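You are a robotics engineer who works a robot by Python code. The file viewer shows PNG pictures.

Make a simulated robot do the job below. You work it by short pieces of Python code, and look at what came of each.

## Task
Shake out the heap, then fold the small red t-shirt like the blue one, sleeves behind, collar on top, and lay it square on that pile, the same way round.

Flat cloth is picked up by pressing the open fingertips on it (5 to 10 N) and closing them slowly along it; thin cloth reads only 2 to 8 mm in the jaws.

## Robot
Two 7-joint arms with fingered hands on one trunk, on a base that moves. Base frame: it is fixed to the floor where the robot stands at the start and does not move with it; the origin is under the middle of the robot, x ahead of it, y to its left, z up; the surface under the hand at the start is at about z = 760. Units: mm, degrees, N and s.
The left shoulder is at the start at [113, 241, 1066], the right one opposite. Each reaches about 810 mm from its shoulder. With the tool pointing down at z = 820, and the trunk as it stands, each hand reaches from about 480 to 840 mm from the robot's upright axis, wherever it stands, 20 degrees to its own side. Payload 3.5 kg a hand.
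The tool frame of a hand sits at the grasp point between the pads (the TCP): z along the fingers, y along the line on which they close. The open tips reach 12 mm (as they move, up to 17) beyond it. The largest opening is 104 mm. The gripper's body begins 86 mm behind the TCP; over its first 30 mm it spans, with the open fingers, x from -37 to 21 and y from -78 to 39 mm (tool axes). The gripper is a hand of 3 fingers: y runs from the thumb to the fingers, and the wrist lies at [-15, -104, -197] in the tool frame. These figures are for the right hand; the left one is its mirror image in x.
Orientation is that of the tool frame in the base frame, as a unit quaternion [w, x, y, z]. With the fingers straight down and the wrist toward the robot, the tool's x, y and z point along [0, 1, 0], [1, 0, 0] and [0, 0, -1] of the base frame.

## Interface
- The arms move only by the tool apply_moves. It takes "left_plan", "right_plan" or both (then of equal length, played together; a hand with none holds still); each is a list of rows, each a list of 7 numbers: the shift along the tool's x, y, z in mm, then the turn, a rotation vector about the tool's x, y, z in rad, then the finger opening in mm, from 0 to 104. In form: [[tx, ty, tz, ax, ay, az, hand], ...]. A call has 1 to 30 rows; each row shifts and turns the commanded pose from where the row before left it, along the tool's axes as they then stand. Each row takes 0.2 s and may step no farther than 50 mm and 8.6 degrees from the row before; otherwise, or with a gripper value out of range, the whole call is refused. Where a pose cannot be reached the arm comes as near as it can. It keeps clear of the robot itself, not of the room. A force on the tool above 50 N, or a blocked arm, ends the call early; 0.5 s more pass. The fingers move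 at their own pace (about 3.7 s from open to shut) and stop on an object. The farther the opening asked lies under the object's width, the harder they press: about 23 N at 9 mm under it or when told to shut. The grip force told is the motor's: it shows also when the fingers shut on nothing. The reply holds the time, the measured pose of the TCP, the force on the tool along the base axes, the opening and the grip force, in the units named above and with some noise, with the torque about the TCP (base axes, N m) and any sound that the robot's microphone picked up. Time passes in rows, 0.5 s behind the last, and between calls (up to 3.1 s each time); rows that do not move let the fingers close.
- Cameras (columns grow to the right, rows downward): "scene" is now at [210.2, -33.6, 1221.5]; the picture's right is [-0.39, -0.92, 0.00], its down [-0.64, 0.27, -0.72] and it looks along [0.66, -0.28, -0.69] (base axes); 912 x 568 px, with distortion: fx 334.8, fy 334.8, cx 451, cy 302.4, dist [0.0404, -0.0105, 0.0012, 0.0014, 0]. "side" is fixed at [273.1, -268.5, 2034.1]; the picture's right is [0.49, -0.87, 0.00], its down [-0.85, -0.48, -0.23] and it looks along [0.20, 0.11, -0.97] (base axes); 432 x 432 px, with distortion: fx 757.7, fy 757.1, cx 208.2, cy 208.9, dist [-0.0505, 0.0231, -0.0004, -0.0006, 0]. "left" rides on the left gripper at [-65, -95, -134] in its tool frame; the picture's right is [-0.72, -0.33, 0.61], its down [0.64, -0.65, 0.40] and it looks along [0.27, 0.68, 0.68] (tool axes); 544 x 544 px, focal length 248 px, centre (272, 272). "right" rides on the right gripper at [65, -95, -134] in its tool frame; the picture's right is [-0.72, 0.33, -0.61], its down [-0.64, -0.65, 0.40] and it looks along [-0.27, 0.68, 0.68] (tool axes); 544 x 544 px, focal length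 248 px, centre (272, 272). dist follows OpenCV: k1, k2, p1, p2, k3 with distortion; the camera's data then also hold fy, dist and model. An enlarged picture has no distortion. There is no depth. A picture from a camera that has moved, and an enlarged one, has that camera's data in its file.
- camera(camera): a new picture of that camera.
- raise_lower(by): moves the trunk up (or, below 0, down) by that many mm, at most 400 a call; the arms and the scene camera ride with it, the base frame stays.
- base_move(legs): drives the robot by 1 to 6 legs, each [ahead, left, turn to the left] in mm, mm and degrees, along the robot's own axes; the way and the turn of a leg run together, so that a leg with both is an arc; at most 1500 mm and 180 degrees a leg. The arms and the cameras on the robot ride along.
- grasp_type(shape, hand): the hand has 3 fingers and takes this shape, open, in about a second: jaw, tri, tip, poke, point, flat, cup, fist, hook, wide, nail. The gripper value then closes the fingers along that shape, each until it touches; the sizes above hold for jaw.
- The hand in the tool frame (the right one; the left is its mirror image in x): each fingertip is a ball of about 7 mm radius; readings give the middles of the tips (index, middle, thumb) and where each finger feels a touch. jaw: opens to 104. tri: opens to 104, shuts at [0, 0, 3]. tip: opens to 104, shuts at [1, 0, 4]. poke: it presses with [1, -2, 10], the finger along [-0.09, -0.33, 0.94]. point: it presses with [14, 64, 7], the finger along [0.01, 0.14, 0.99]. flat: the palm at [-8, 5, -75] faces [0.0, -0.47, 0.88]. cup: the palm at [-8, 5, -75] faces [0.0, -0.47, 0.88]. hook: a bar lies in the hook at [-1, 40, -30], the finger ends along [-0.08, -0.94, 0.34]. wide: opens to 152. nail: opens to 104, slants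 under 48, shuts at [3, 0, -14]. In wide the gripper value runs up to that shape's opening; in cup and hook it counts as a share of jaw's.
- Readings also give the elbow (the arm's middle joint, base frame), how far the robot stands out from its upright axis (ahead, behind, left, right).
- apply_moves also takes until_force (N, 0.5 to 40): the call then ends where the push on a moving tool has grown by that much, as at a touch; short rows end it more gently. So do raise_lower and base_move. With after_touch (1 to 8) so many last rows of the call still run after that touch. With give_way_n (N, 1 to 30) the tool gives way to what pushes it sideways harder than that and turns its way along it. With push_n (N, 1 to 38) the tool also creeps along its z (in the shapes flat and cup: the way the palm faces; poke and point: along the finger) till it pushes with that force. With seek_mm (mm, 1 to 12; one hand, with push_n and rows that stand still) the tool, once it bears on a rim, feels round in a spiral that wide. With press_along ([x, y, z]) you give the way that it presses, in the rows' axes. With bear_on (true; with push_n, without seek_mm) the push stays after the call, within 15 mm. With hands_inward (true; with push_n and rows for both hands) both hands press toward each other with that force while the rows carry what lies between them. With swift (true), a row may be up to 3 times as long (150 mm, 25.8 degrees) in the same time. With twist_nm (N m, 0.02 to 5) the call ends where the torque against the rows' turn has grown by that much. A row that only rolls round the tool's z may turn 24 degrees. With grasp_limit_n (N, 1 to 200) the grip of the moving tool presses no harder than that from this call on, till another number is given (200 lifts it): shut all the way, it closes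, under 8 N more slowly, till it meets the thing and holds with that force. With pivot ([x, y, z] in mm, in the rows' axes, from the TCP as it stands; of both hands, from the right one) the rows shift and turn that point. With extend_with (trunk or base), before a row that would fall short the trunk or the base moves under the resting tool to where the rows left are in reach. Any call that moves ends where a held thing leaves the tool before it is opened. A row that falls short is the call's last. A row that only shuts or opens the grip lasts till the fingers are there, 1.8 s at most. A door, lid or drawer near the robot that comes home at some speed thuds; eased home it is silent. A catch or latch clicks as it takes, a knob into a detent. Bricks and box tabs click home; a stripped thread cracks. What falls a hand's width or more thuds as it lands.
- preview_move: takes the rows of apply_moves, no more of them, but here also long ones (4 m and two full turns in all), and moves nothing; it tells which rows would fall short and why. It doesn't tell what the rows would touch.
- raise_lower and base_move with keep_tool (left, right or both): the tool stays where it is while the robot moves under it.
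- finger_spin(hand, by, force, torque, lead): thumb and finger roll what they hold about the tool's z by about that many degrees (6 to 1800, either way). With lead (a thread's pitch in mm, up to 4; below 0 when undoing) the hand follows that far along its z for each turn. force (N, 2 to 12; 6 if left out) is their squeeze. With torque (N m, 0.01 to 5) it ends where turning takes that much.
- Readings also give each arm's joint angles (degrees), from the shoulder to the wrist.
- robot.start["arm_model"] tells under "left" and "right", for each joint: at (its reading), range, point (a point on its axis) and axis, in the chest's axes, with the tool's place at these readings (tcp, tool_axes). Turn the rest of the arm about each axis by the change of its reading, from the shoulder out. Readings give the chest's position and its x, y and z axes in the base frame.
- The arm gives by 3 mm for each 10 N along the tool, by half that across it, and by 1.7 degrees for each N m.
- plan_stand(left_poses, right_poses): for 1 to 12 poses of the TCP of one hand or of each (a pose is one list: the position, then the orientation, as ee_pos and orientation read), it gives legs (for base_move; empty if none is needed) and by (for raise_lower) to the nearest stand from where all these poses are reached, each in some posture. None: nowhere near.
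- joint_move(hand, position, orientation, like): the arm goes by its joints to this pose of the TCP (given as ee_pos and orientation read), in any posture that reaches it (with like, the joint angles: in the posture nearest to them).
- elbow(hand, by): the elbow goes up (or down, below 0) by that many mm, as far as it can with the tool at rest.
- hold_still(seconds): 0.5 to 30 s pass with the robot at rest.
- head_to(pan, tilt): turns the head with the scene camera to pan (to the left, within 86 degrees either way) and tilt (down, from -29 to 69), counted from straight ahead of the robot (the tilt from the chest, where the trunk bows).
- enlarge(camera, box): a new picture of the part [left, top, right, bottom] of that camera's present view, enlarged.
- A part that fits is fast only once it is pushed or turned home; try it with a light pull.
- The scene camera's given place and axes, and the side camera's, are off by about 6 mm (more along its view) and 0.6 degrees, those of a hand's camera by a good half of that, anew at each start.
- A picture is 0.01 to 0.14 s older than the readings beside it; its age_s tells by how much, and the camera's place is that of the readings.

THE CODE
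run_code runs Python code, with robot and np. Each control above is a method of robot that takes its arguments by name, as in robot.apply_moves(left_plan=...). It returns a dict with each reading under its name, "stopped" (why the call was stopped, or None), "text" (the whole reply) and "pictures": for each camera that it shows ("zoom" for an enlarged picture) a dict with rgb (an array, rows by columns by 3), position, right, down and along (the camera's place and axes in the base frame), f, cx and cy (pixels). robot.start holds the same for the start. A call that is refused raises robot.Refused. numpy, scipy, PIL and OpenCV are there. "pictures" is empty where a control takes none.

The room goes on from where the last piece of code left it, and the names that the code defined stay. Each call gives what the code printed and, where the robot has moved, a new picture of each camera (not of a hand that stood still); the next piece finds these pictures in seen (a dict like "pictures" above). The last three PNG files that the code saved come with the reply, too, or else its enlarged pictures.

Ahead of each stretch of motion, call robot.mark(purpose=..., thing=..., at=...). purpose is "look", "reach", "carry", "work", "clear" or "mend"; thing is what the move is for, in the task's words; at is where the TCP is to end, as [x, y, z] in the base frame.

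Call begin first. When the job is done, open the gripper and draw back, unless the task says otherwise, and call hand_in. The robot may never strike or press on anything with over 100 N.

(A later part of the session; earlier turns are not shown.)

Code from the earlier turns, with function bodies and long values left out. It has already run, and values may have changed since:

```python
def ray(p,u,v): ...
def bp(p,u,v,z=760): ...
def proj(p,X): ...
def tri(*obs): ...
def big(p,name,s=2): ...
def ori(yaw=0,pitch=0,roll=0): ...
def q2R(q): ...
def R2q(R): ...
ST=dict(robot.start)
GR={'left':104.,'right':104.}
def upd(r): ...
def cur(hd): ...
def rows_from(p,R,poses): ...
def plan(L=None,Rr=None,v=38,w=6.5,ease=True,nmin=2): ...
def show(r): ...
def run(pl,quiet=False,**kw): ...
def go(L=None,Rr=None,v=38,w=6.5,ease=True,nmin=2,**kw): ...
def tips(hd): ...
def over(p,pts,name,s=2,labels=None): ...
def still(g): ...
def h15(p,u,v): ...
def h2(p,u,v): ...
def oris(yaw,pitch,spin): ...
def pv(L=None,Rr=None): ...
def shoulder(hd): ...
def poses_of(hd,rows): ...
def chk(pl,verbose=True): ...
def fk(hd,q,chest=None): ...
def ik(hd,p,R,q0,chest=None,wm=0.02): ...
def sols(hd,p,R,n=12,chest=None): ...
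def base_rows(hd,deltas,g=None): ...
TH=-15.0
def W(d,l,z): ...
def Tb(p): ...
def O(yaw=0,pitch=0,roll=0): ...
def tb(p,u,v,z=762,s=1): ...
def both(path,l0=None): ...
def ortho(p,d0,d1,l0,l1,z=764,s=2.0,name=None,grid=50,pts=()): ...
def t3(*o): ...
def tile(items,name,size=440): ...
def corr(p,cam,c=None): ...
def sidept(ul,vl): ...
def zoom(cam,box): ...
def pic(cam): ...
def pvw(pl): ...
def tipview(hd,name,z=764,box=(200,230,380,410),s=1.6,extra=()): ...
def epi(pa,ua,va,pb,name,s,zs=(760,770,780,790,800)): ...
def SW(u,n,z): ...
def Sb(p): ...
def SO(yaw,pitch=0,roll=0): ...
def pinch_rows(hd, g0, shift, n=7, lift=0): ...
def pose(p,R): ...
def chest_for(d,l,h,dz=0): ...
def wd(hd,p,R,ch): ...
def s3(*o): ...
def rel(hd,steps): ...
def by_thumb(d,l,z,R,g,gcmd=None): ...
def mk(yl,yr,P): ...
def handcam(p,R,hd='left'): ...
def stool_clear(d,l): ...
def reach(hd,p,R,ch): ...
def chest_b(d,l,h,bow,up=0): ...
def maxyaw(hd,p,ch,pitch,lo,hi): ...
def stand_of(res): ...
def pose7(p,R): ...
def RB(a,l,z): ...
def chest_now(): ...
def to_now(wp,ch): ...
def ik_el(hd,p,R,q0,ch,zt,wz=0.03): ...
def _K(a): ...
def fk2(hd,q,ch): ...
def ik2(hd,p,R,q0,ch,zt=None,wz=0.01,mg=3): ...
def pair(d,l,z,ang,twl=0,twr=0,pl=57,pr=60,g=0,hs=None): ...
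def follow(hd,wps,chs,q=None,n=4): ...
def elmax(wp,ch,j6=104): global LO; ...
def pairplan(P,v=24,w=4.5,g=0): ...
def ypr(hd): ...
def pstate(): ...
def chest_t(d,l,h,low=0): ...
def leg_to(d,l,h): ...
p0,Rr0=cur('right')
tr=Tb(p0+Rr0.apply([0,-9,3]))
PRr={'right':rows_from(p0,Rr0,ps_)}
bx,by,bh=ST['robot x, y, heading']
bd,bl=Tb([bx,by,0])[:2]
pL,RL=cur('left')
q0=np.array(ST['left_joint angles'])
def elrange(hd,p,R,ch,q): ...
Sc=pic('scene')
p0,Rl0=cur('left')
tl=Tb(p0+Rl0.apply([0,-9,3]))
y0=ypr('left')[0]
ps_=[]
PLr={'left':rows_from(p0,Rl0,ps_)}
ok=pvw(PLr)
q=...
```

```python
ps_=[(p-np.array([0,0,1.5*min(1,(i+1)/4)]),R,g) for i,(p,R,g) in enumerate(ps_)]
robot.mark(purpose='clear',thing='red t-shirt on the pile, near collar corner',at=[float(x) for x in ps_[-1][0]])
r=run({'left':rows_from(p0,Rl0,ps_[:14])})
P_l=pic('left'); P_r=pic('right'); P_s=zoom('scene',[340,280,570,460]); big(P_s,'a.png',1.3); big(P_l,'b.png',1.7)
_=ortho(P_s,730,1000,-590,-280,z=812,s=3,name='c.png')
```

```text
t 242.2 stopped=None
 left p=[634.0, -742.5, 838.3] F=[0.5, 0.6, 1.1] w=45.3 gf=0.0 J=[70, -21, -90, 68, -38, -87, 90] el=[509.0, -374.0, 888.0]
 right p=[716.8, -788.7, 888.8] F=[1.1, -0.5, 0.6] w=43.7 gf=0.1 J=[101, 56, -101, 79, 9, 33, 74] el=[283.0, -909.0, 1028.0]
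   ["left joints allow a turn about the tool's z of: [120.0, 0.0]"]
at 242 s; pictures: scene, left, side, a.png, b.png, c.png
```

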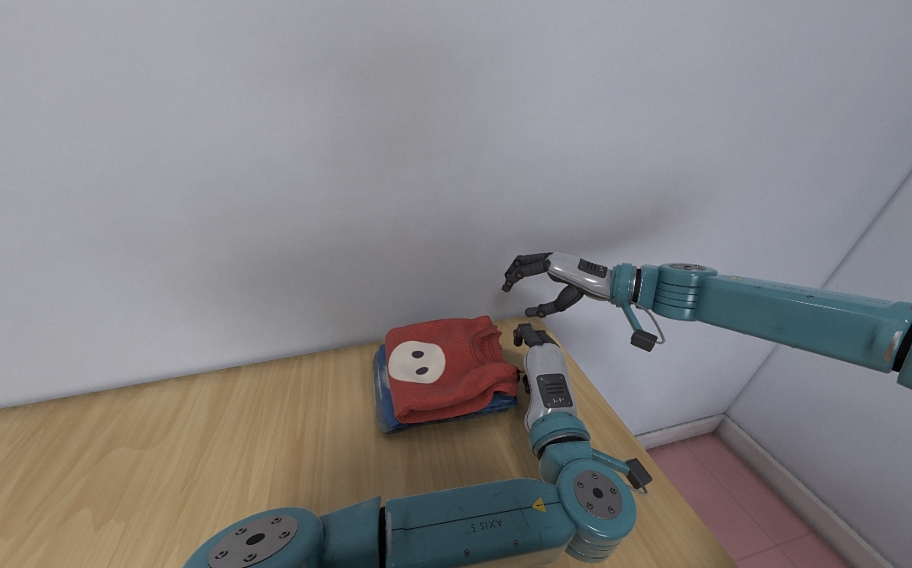

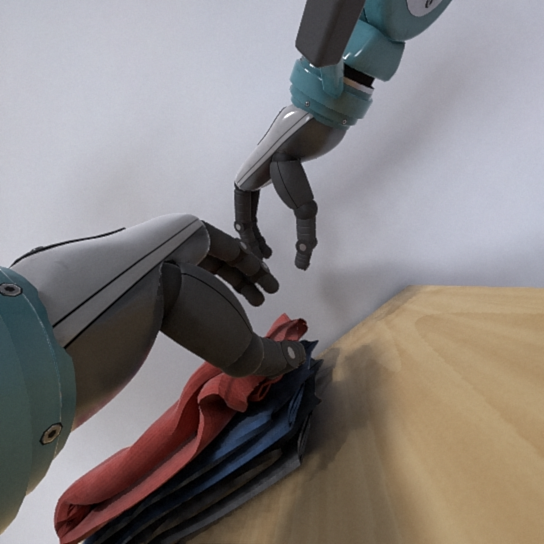

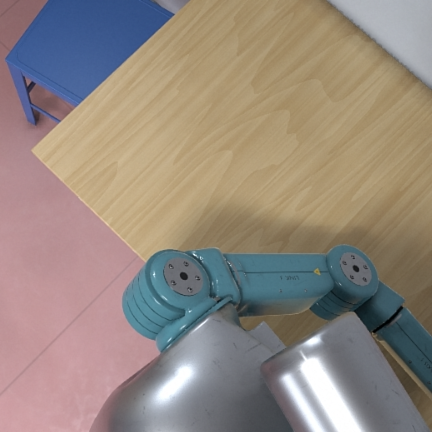

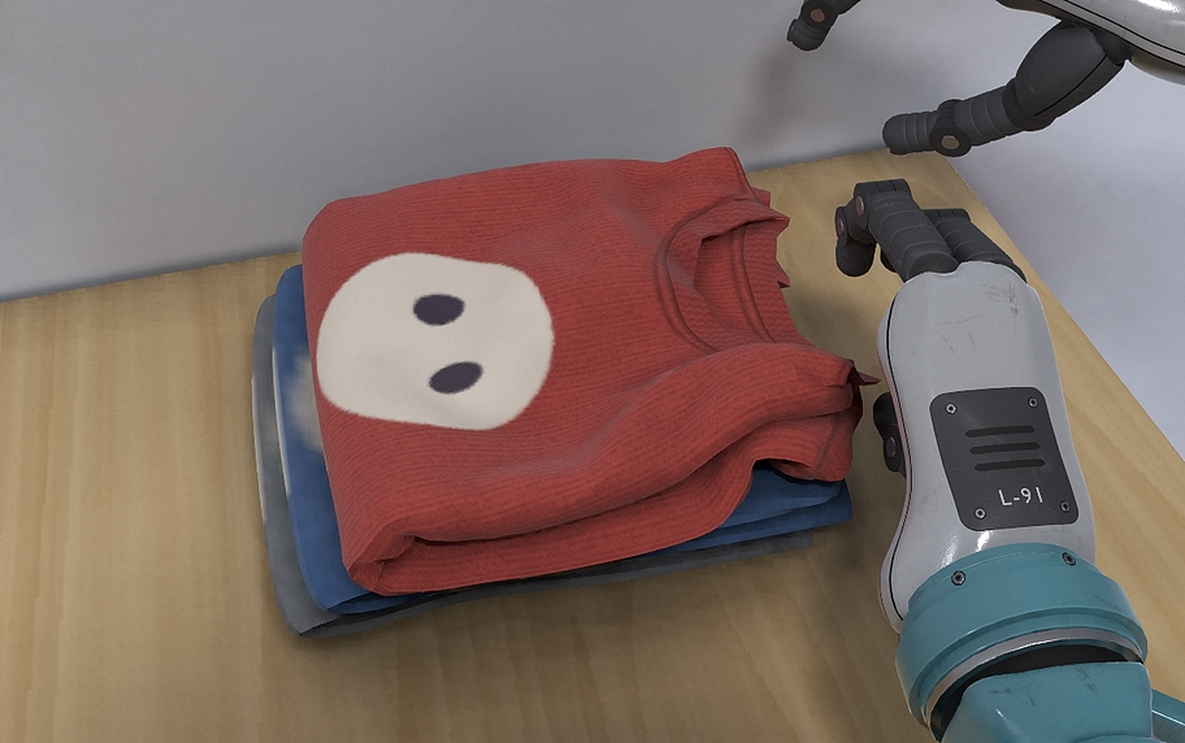

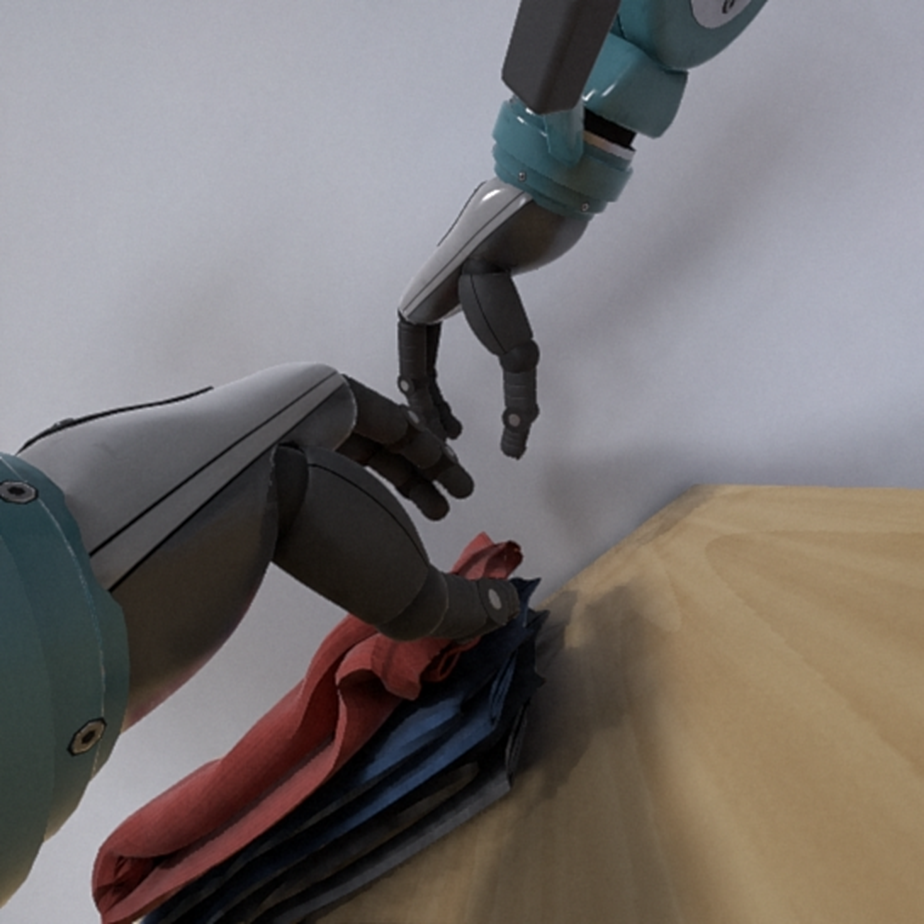

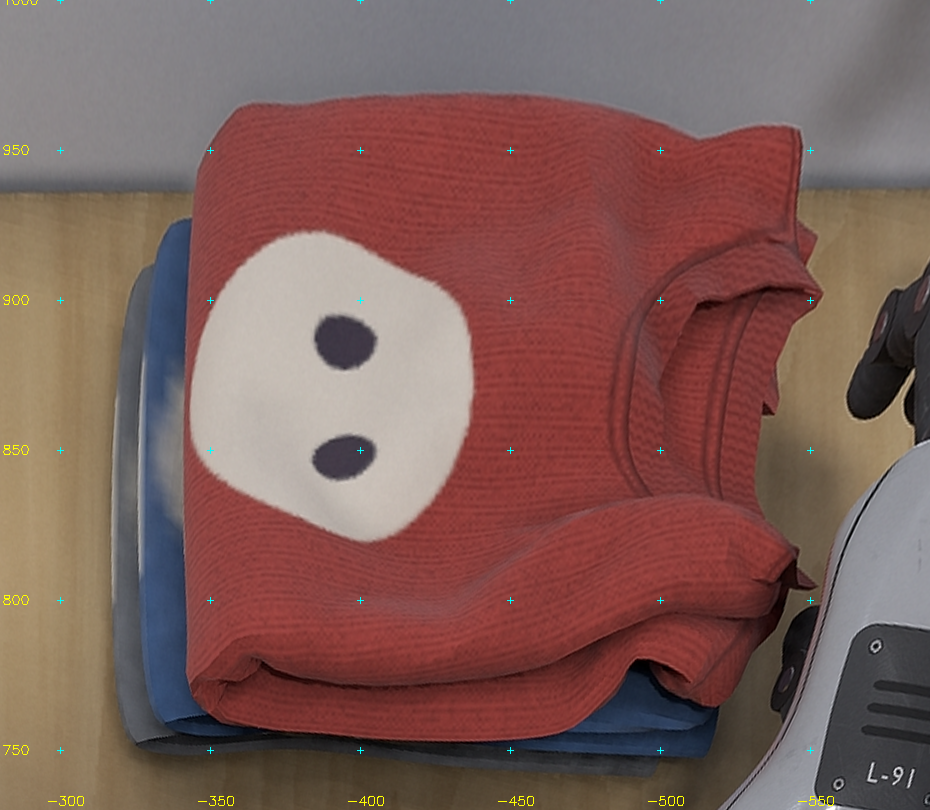

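```python
ZL_=zoom('left',[20,280,340,544]); ZR_=zoom('right',[0,200,260,460])
big(ZL_,'a.png',2); big(ZR_,'b.png',2); P_s=zoom('scene',[360,300,540,440]); big(P_s,'c.png',1.5)
print(ZL_['rgb'].shape,ZR_['rgb'].shape,P_s['rgb'].shape,Tb(ZL_['position']),Tb(ZR_['position']),Tb(P_s['position']))
```

```text
(544, 544, 3) (544, 544, 3) (572, 912, 3) [ 630.3 -596.2  835.2] [ 745.7 -660.3  918.8] [ 477.  -342.8 1215.2]
at 242 s; pictures: a.png, b.png, c.png
```

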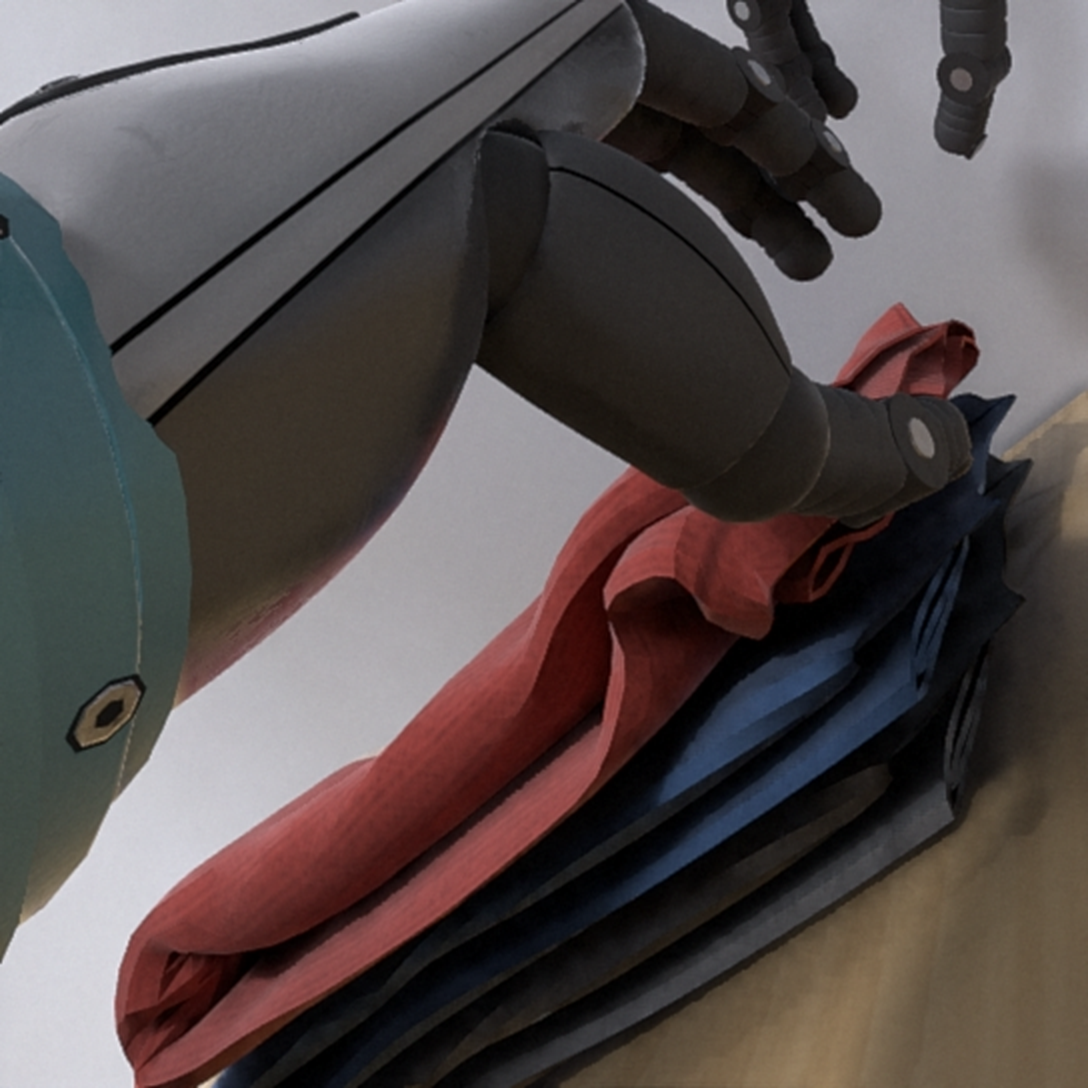

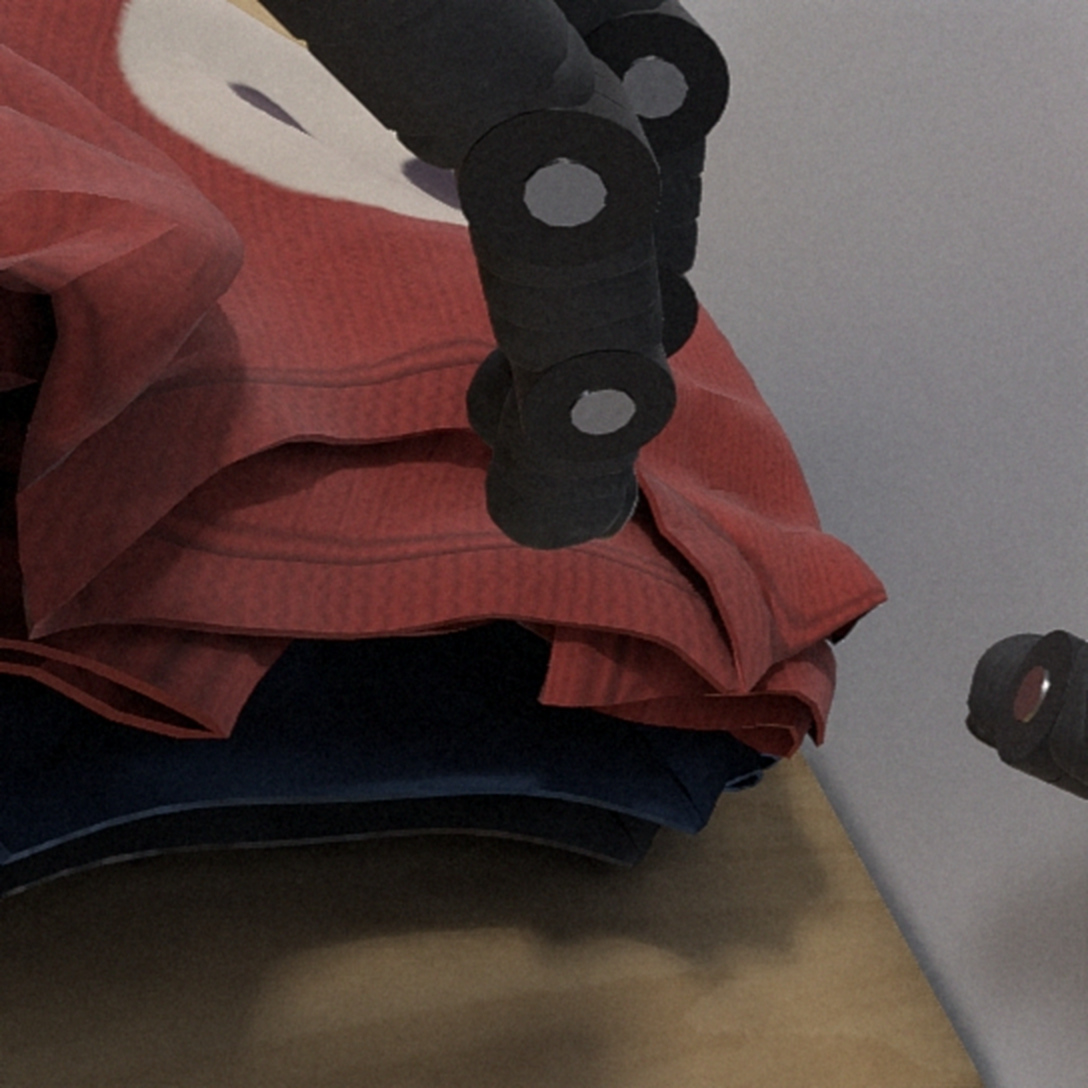

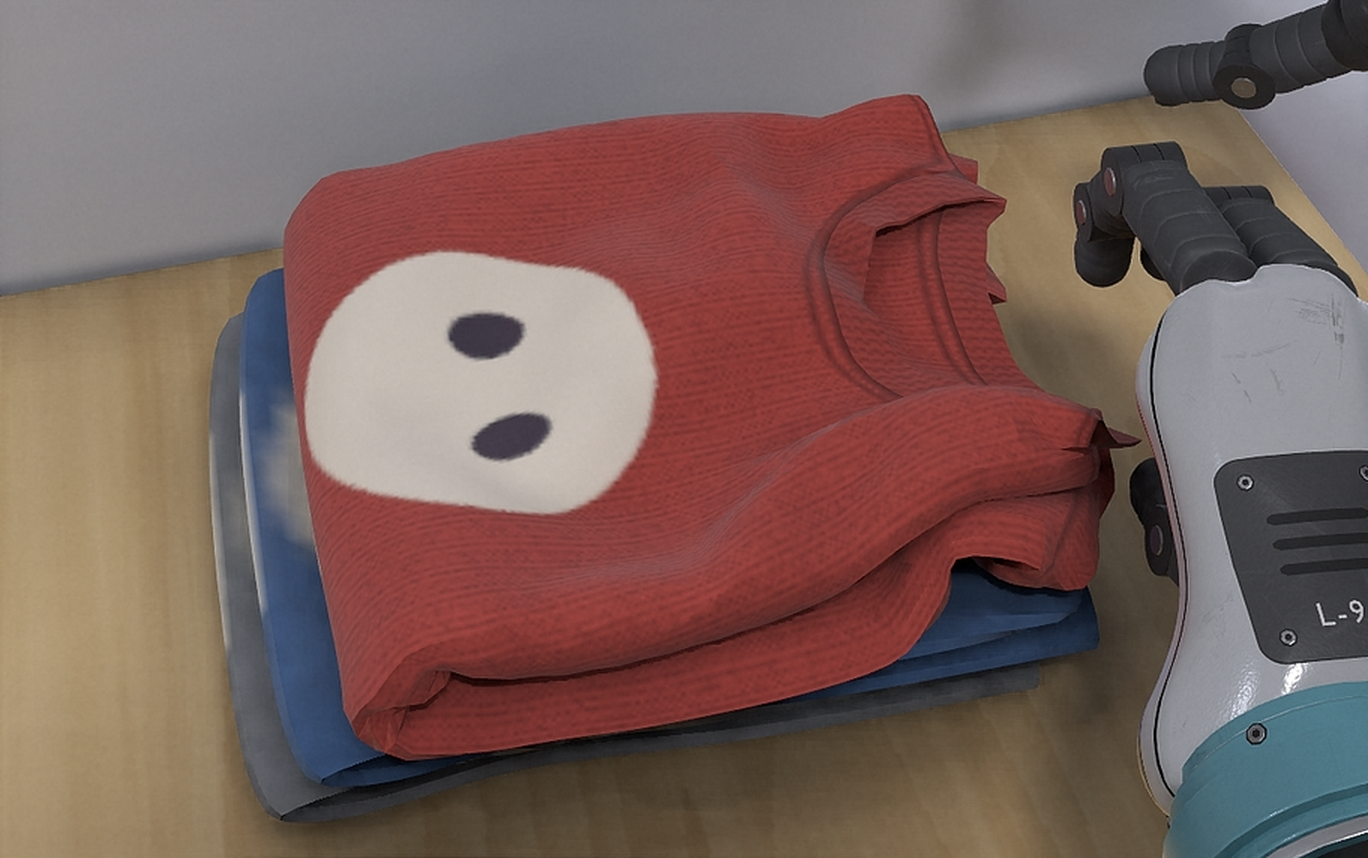

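```python
S_=lambda u,v:(P_s,u,v,1.5); L_=lambda u,v:(ZL_,u,v,2); R_=lambda u,v:(ZR_,u,v,2)
for n,o in {'near eye':(S_(511,436),R_(270,107)),'far collar tip':(S_(1005,203),R_(742,690)),'near collar tip':(S_(1139,441),R_(32,637)),'far shoulder corner':(S_(917,96),R_(886,597)),'far shoulder corner L':(S_(917,96),L_(900,305)),
 'far hem flap tip':(S_(1005,299),R_(542,700)),'hem near corner':(S_(1088,586),L_(760,637)),'arch left':(S_(952,562),L_(610,605)),'bottom edge kink':(S_(905,660),L_(598,782)),
 'blue near hem corner':(S_(1098,648),L_(917,688)),'grey near hem corner':(S_(1037,686),L_(952,818)),'blue near shoulder':(S_(1075,615),L_(855,652)),'blue far collar tip':(R_(700,830),L_(1014,397)),'fold near inside':(S_(445,676),L_(255,955)),'fold near bottom':(S_(395,757),L_(140,1085))}.items():
    X,e=t3(*o); print(n,X.round(),e)
# silhouette height of the near ridge as seen from the left camera
for uv in [(150,910),(250,830),(370,757),(450,680),(545,595),(590,510),(630,470)]:
    o,dv=ray(ZL_,uv[0]/2,uv[1]/2); o=Tb(o); dv=Tb(dv); print(uv,[(o+dv*(d-o[0])/dv[0]).round().tolist() for d in (775,795)])
```

```text
near eye [ 834. -393.  826.] [0.5, 0.5]
far collar tip [ 892. -549.  820.] [0.2, 0.2]
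near collar tip [ 798. -548.  819.] [0.8, 0.8]
far shoulder corner [ 928. -534.  835.] [0.2, 0.2]
far shoulder corner L [ 928. -535.  836.] [0.7, 0.7]
far hem flap tip [ 866. -540.  807.] [0.6, 0.6]
hem near corner [ 763. -519.  811.] [2.3, 2.3]
arch left [ 772. -488.  826.] [2.9, 2.9]
bottom edge kink [ 764. -474.  805.] [2.8, 2.8]
blue near hem corner [ 768. -529.  785.] [2.6, 2.6]
grey near hem corner [ 775. -517.  763.] [2.0, 2.0]
blue near shoulder [ 771. -522.  795.] [2.0, 2.0]
blue far collar tip [ 909. -550.  790.] [1.3, 1.3]
fold near inside [ 781. -368.  815.] [4.0, 4.0]
fold near bottom [ 765. -353.  811.] [3.8, 3.8]
(150, 910) [[775.0, -365.0, 838.0], [795.0, -333.0, 838.0]]
(250, 830) [[775.0, -396.0, 838.0], [795.0, -369.0, 838.0]]
(370, 757) [[775.0, -429.0, 834.0], [795.0, -406.0, 833.0]]
(450, 680) [[775.0, -453.0, 835.0], [795.0, -433.0, 835.0]]
(545, 595) [[775.0, -479.0, 836.0], [795.0, -463.0, 836.0]]
(590, 510) [[775.0, -497.0, 843.0], [795.0, -483.0, 844.0]]
(630, 470) [[775.0, -508.0, 844.0], [795.0, -496.0, 845.0]]
at 242 s; pictures: none, as the robot has not moved
```

```python
PF=28.1
def palm(hd,d,l,z,yaw,pitch=PF,g=104):
    R=O(yaw,pitch); return (W(d,l,z)-R.apply([8 if hd=='left' else -8,5,-75]),R,g)
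ch=chest_now(); q=np.array(ST['left_joint angles'])
for wp in [(W(795,-562,885),O(-12,36),44),palm('left',820,-494,865,-8),palm('left',817,-503,812,-8),palm('left',820,-435,812,-3),palm('left',820,-375,812,0)]:
    s,q=elrange('left',wp[0],wp[1],ch,np.array(q,float)); print(s,q,Tb(wp[0]).round())
pl0=Tb(cur('left')[0]); print(pl0)
PP=plan([(W(pl0[0]-5,pl0[1]-8,pl0[2]+10),O(-10.5,52),48),(W(795,-563,887),O(-13,36),60)],[(W(880,-600,902),O(50,45),60),(W(835,-655,940),O(48,45),104)],v=16,w=4)
if pvw(PP):
    robot.mark(purpose='clear',thing='red t-shirt on the pile',at=[float(x) for x in W(835,-655,940)])
    r=run(PP)
    robot.mark(purpose='reach',thing='red t-shirt, arched collar corner, with the flat hand',at=[float(x) for x in palm('left',820,-494,865,-8)[0]])
    r=upd(robot.grasp_type(shape='flat',hand='left')); show(r); print(ST['left_fingertips'],ST['left_grip_width'])
    P_s=zoom('scene',[340,250,600,460]); big(P_s,'a.png',1.3); big(pic('left'),'b.png',1.5); big(pic('right'),'c.png',1.5)
```

```text
e 0.0  hi 1015 lo 914 near 914 [74, -22, -75, 78, -18, -89, 71] [ 795. -562.  885.]
e 0.0  hi 977 lo 845 near 894 [72, -13, -75, 73, -12, -81, 76] [ 850. -506.  796.]
e 0.0  hi 946 lo 841 near 882 [69, -15, -80, 64, -15, -75, 82] [ 847. -515.  743.]
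e 0.0  hi 906 lo 802 near 821 [52, -9, -61, 80, -32, -77, 66] [ 850. -445.  743.]
e 0.0  hi 874 lo 781 near 792 [43, -4, -52, 92, -36, -76, 58] [ 851. -383.  743.]
[ 804.6 -553.1  838.3]
10 rows ['every row is in reach']
t 244.7 stopped=None
 left p=[622.9, -749.7, 887.7] F=[0.1, -0.1, 0.2] w=58.3 gf=0.0 J=[84, -20, -83, 79, -7, -90, 80] el=[547.0, -380.0, 949.0]
 right p=[636.1, -848.8, 940.1] F=[0.9, -0.3, 0.7] w=103.8 gf=0.1 J=[111, 73, -104, 89, 2, 37, 83] el=[194.0, -926.0, 1052.0]
   ["left joints allow a turn about the tool's z of: [130.0, -10.0]", "right joints allow a turn about the tool's z of: [50.0, -360.0]"]
t 245.6 stopped=None
 left p=[623.1, -749.8, 887.3] F=[0.3, -0.1, -0.1] w=96.1 gf=0.0 J=[84, -20, -83, 79, -7, -90, 80] el=[547.0, -380.0, 949.0]
 right p=[636.5, -848.7, 939.8] F=[0.9, -0.6, 0.2] w=103.8 gf=0.1 J=[111, 73, -104, 89, 2, 37, 83] el=[194.0, -926.0, 1052.0]
[[-10.7, 91.9, -20.4], [11.3, 98.3, -12.6], [-45.7, 53.2, -45.5]] 96.1
at 246 s; pictures: scene, right, left, side, a.png, b.png, c.png
```

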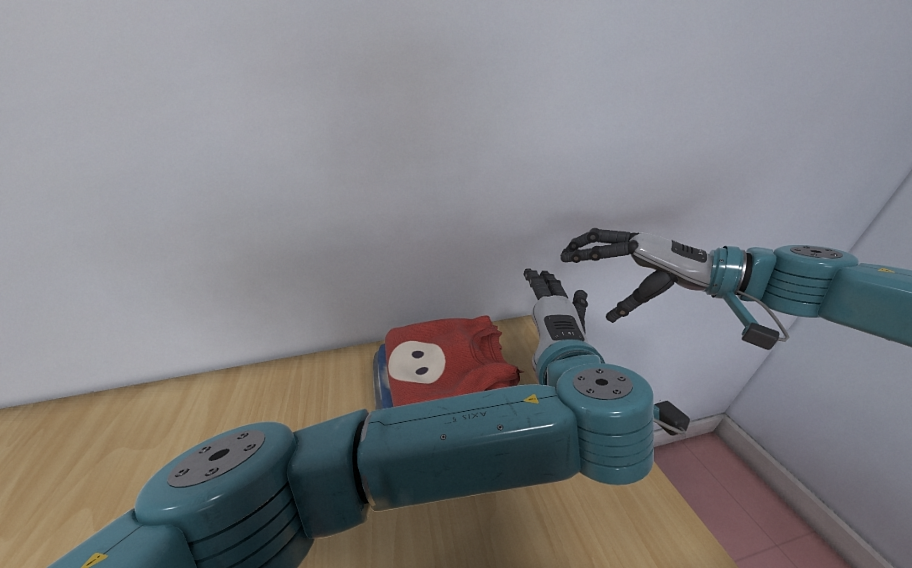

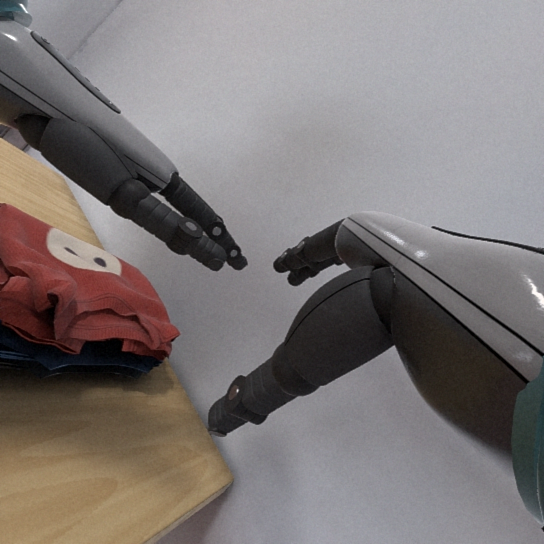

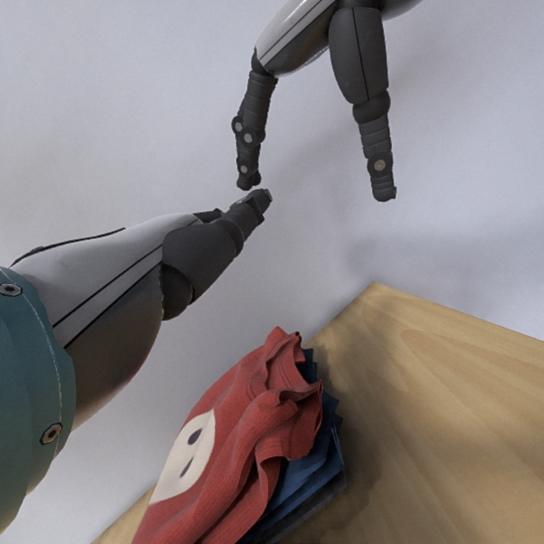

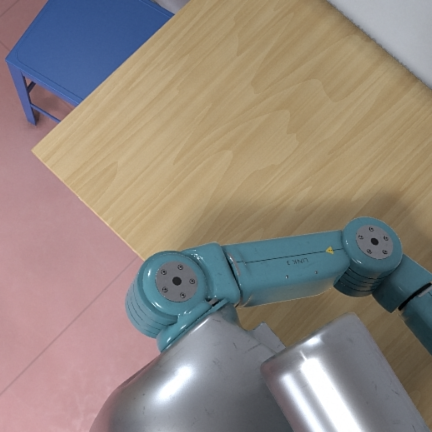

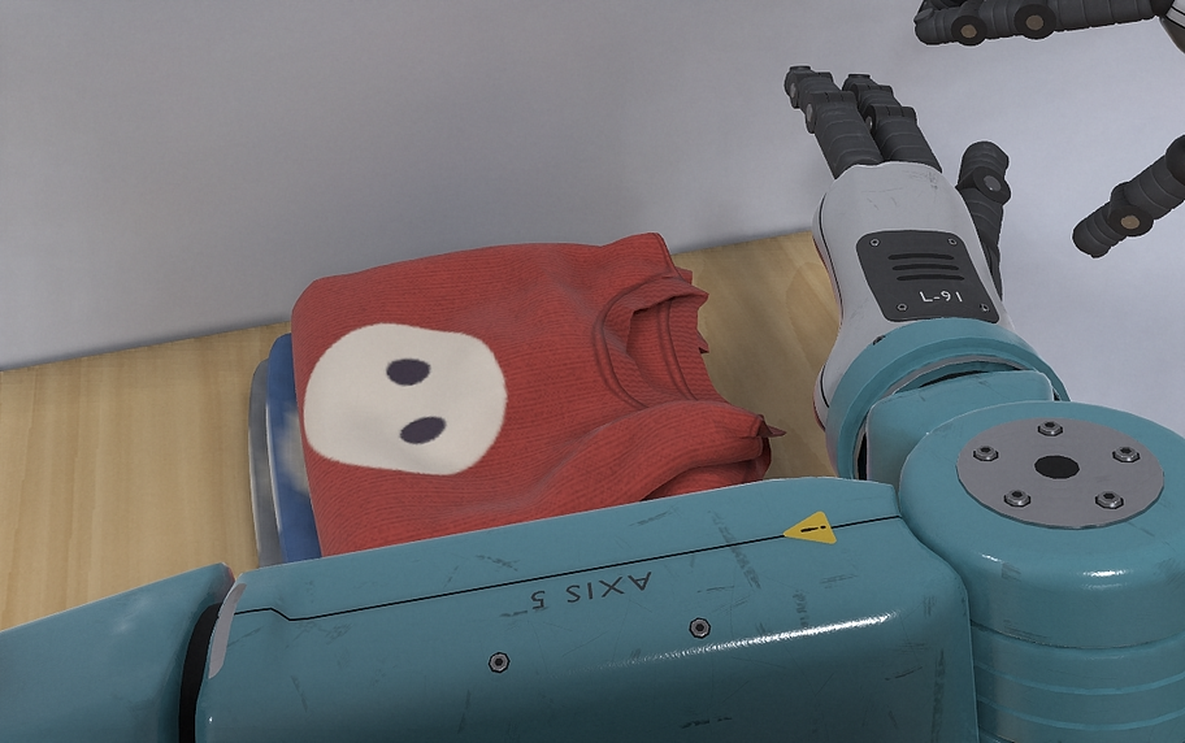

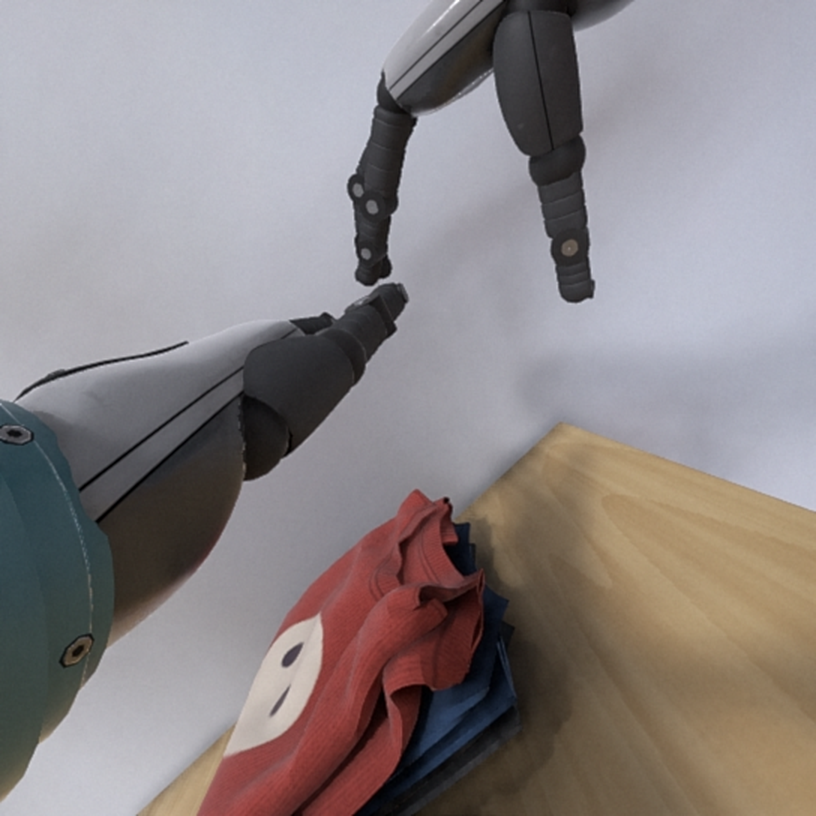

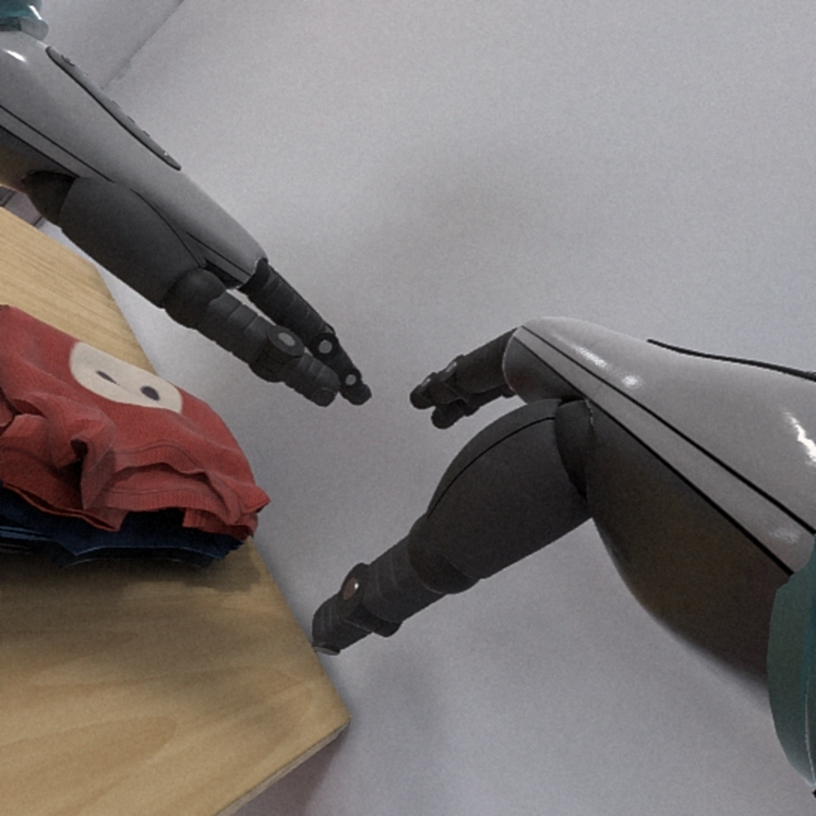

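```python
GR['left']=104
wp=palm('left',822,-492,872,-9,31)
PP=plan([palm('left',795,-515,915,-11,33),wp],v=22,w=4)
if pvw(PP):
    r=run(PP); print(ST['left_fingertips'],Tb(tips('left')).round())
    P_s=zoom('scene',[340,270,600,470]); big(P_s,'a.png',1.3); big(pic('left'),'b.png',1.5); ZR_=zoom('right',[0,120,260,400]); big(ZR_,'c.png',1.8)
```

```text
8 rows ['every row is in reach']
t 247.7 stopped=None
 left p=[694.4, -708.5, 805.2] F=[-0.4, 0.2, 0.3] w=96.1 gf=0.0 J=[83, -10, -89, 75, -1, -82, 88] el=[575.0, -342.0, 936.0]
 right p=[636.6, -848.7, 939.6] F=[0.6, -0.2, 0.4] w=103.8 gf=0.0 J=[111, 73, -104, 89, 2, 37, 83] el=[194.0, -926.0, 1052.0]
   ["left joints allow a turn about the tool's z of: [80.0, -30.0]"]
[[-12.3, 96.0, -24.4], [10.9, 106.2, -18.6], [-39.8, 56.2, -47.4]] [[ 921. -528.  876.]
 [ 936. -507.  876.]
 [ 871. -548.  875.]]
at 248 s; pictures: scene, left, side, a.png, b.png, c.png
```

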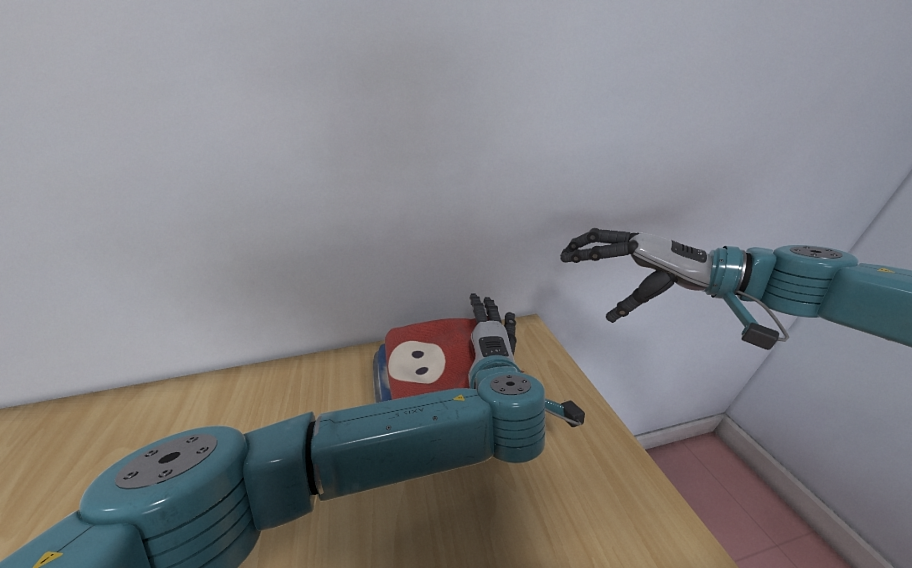

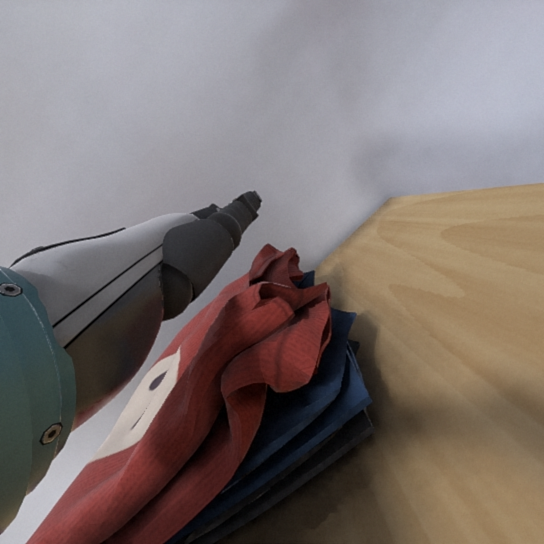

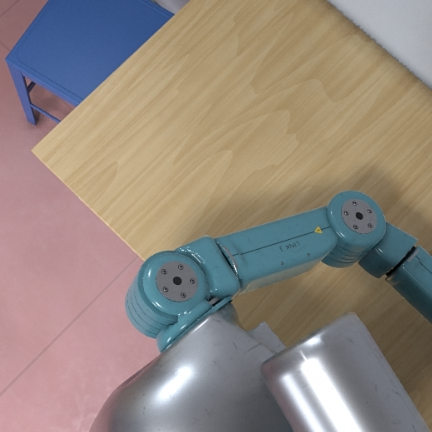

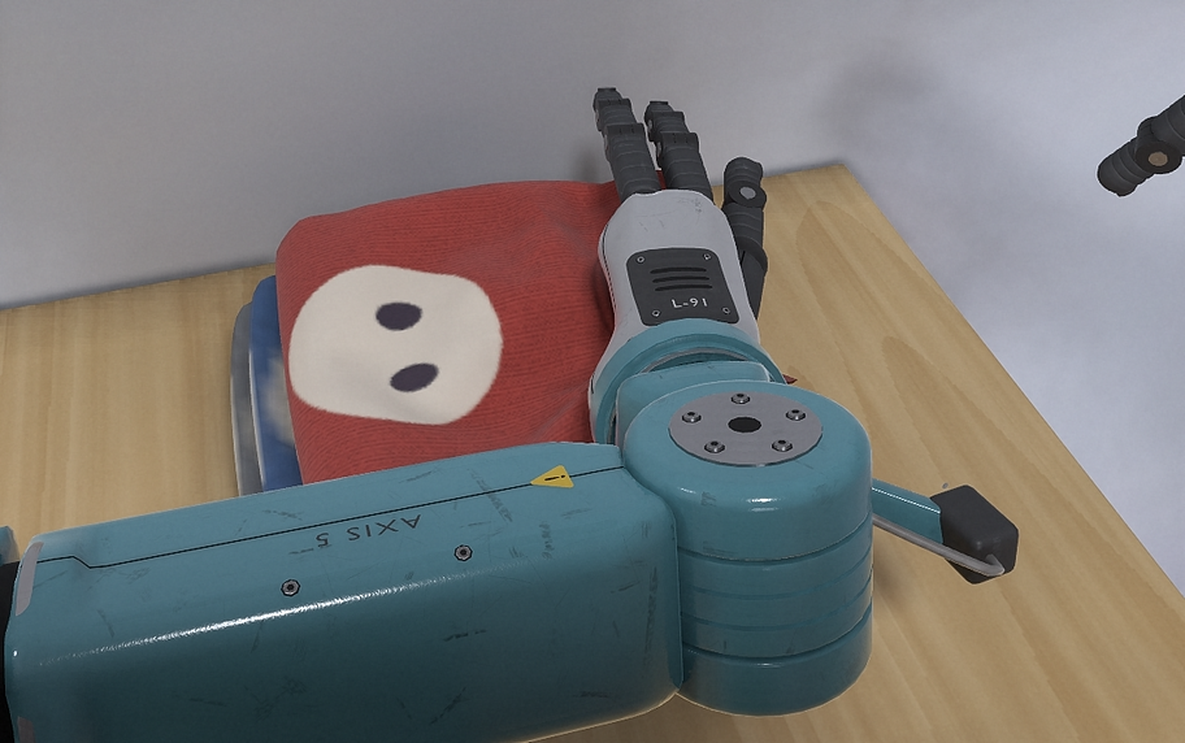

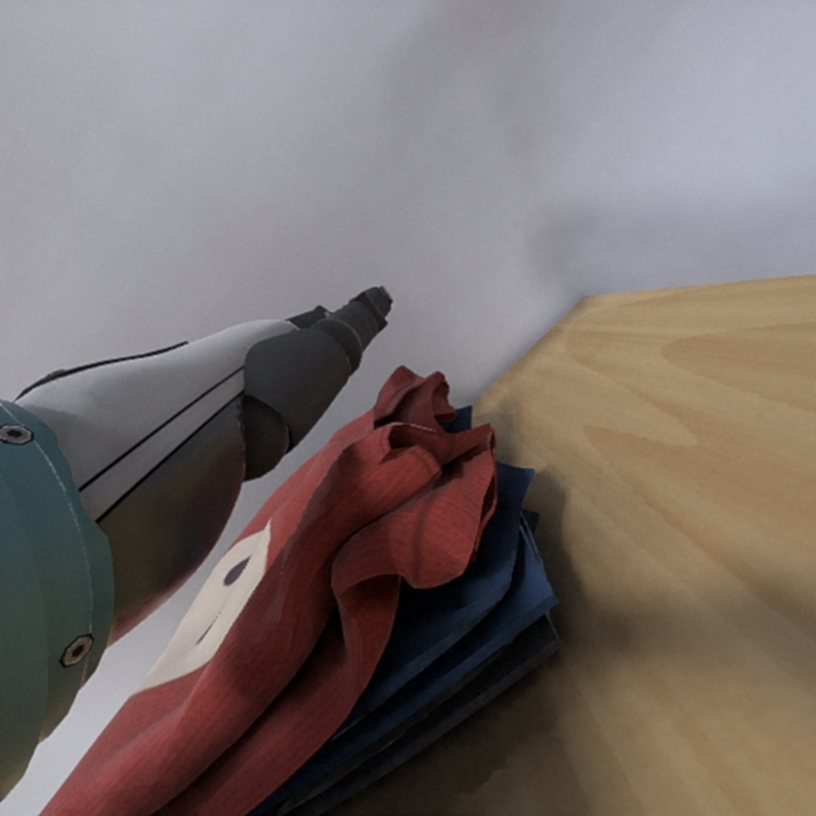

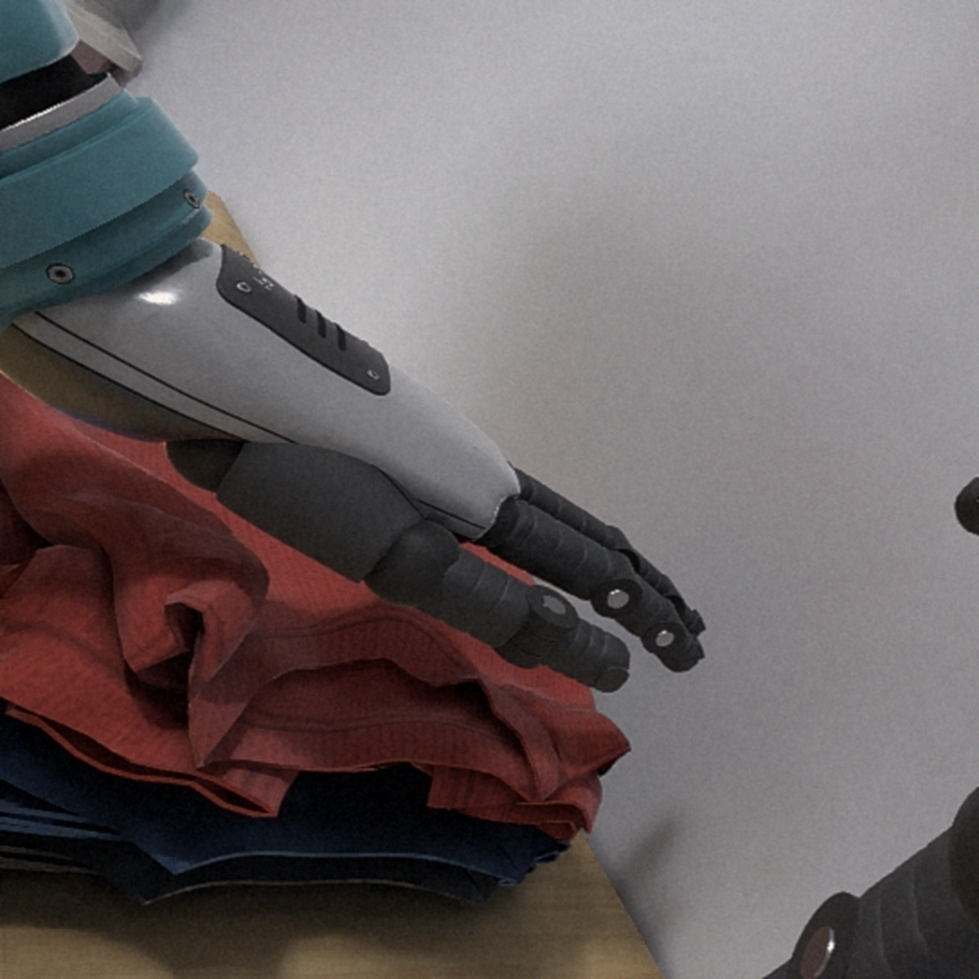

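```python
pts=[(828,-492,865),(834,-492,857),(832,-493.5,850),(827,-496,844),(822,-498.5,838),(818,-500.5,832),(816,-501.5,826),(815.5,-502,821),(815.5,-502,816),(815.5,-502,811),(815.5,-502,806),(815.5,-502,801),(815.5,-502,796)]
ws=[palm('left',*x,-9,30) for x in pts]
PP={'left':rows_from(*cur('left'),ws)}
if pvw(PP):
    robot.mark(purpose='work',thing='smooth the red t-shirt flat at its collar end',at=[float(x) for x in ws[-3][0]])
    r=run(PP,until_force=6)
    p,R=cur('left'); print(Tb(p+R.apply([8,5,-75])),ST.get('left_touch'))
    P_s=zoom('scene',[340,290,570,470]); big(P_s,'a.png',1.3); big(pic('left'),'b.png',1.5); ZR_=zoom('right',[0,160,260,420]); big(ZR_,'c.png',1.8)
```

```text
13 rows ['every row is in reach']
t 251.1 stopped=stopped in row 10 (left hand): the force on the tool changed by as much as was asked; the commanded pose now lies on the row's line, as far along as the tool got
 left p=[684.4, -717.1, 755.1] F=[0.3, 0.5, 3.6] w=96.1 gf=0.1 J=[78, -14, -92, 67, -4, -77, 91] el=[555.0, -351.0, 916.0]
 right p=[636.5, -848.4, 939.6] F=[0.8, -0.4, 0.4] w=103.8 gf=0.0 J=[111, 73, -104, 89, 2, 37, 83] el=[194.0, -926.0, 1052.0]
   ["left joints allow a turn about the tool's z of: [80.0, -20.0]", "stopped in row 10 (left hand): the force on the tool changed by as much as was asked; the commanded pose now lies on the row's line, as far along as the tool got"]
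[ 815.6 -502.   822.7] [None, None, [-2.5, -15.7, 13.4]]
at 251 s; pictures: scene, left, side, a.png, b.png, c.png
```

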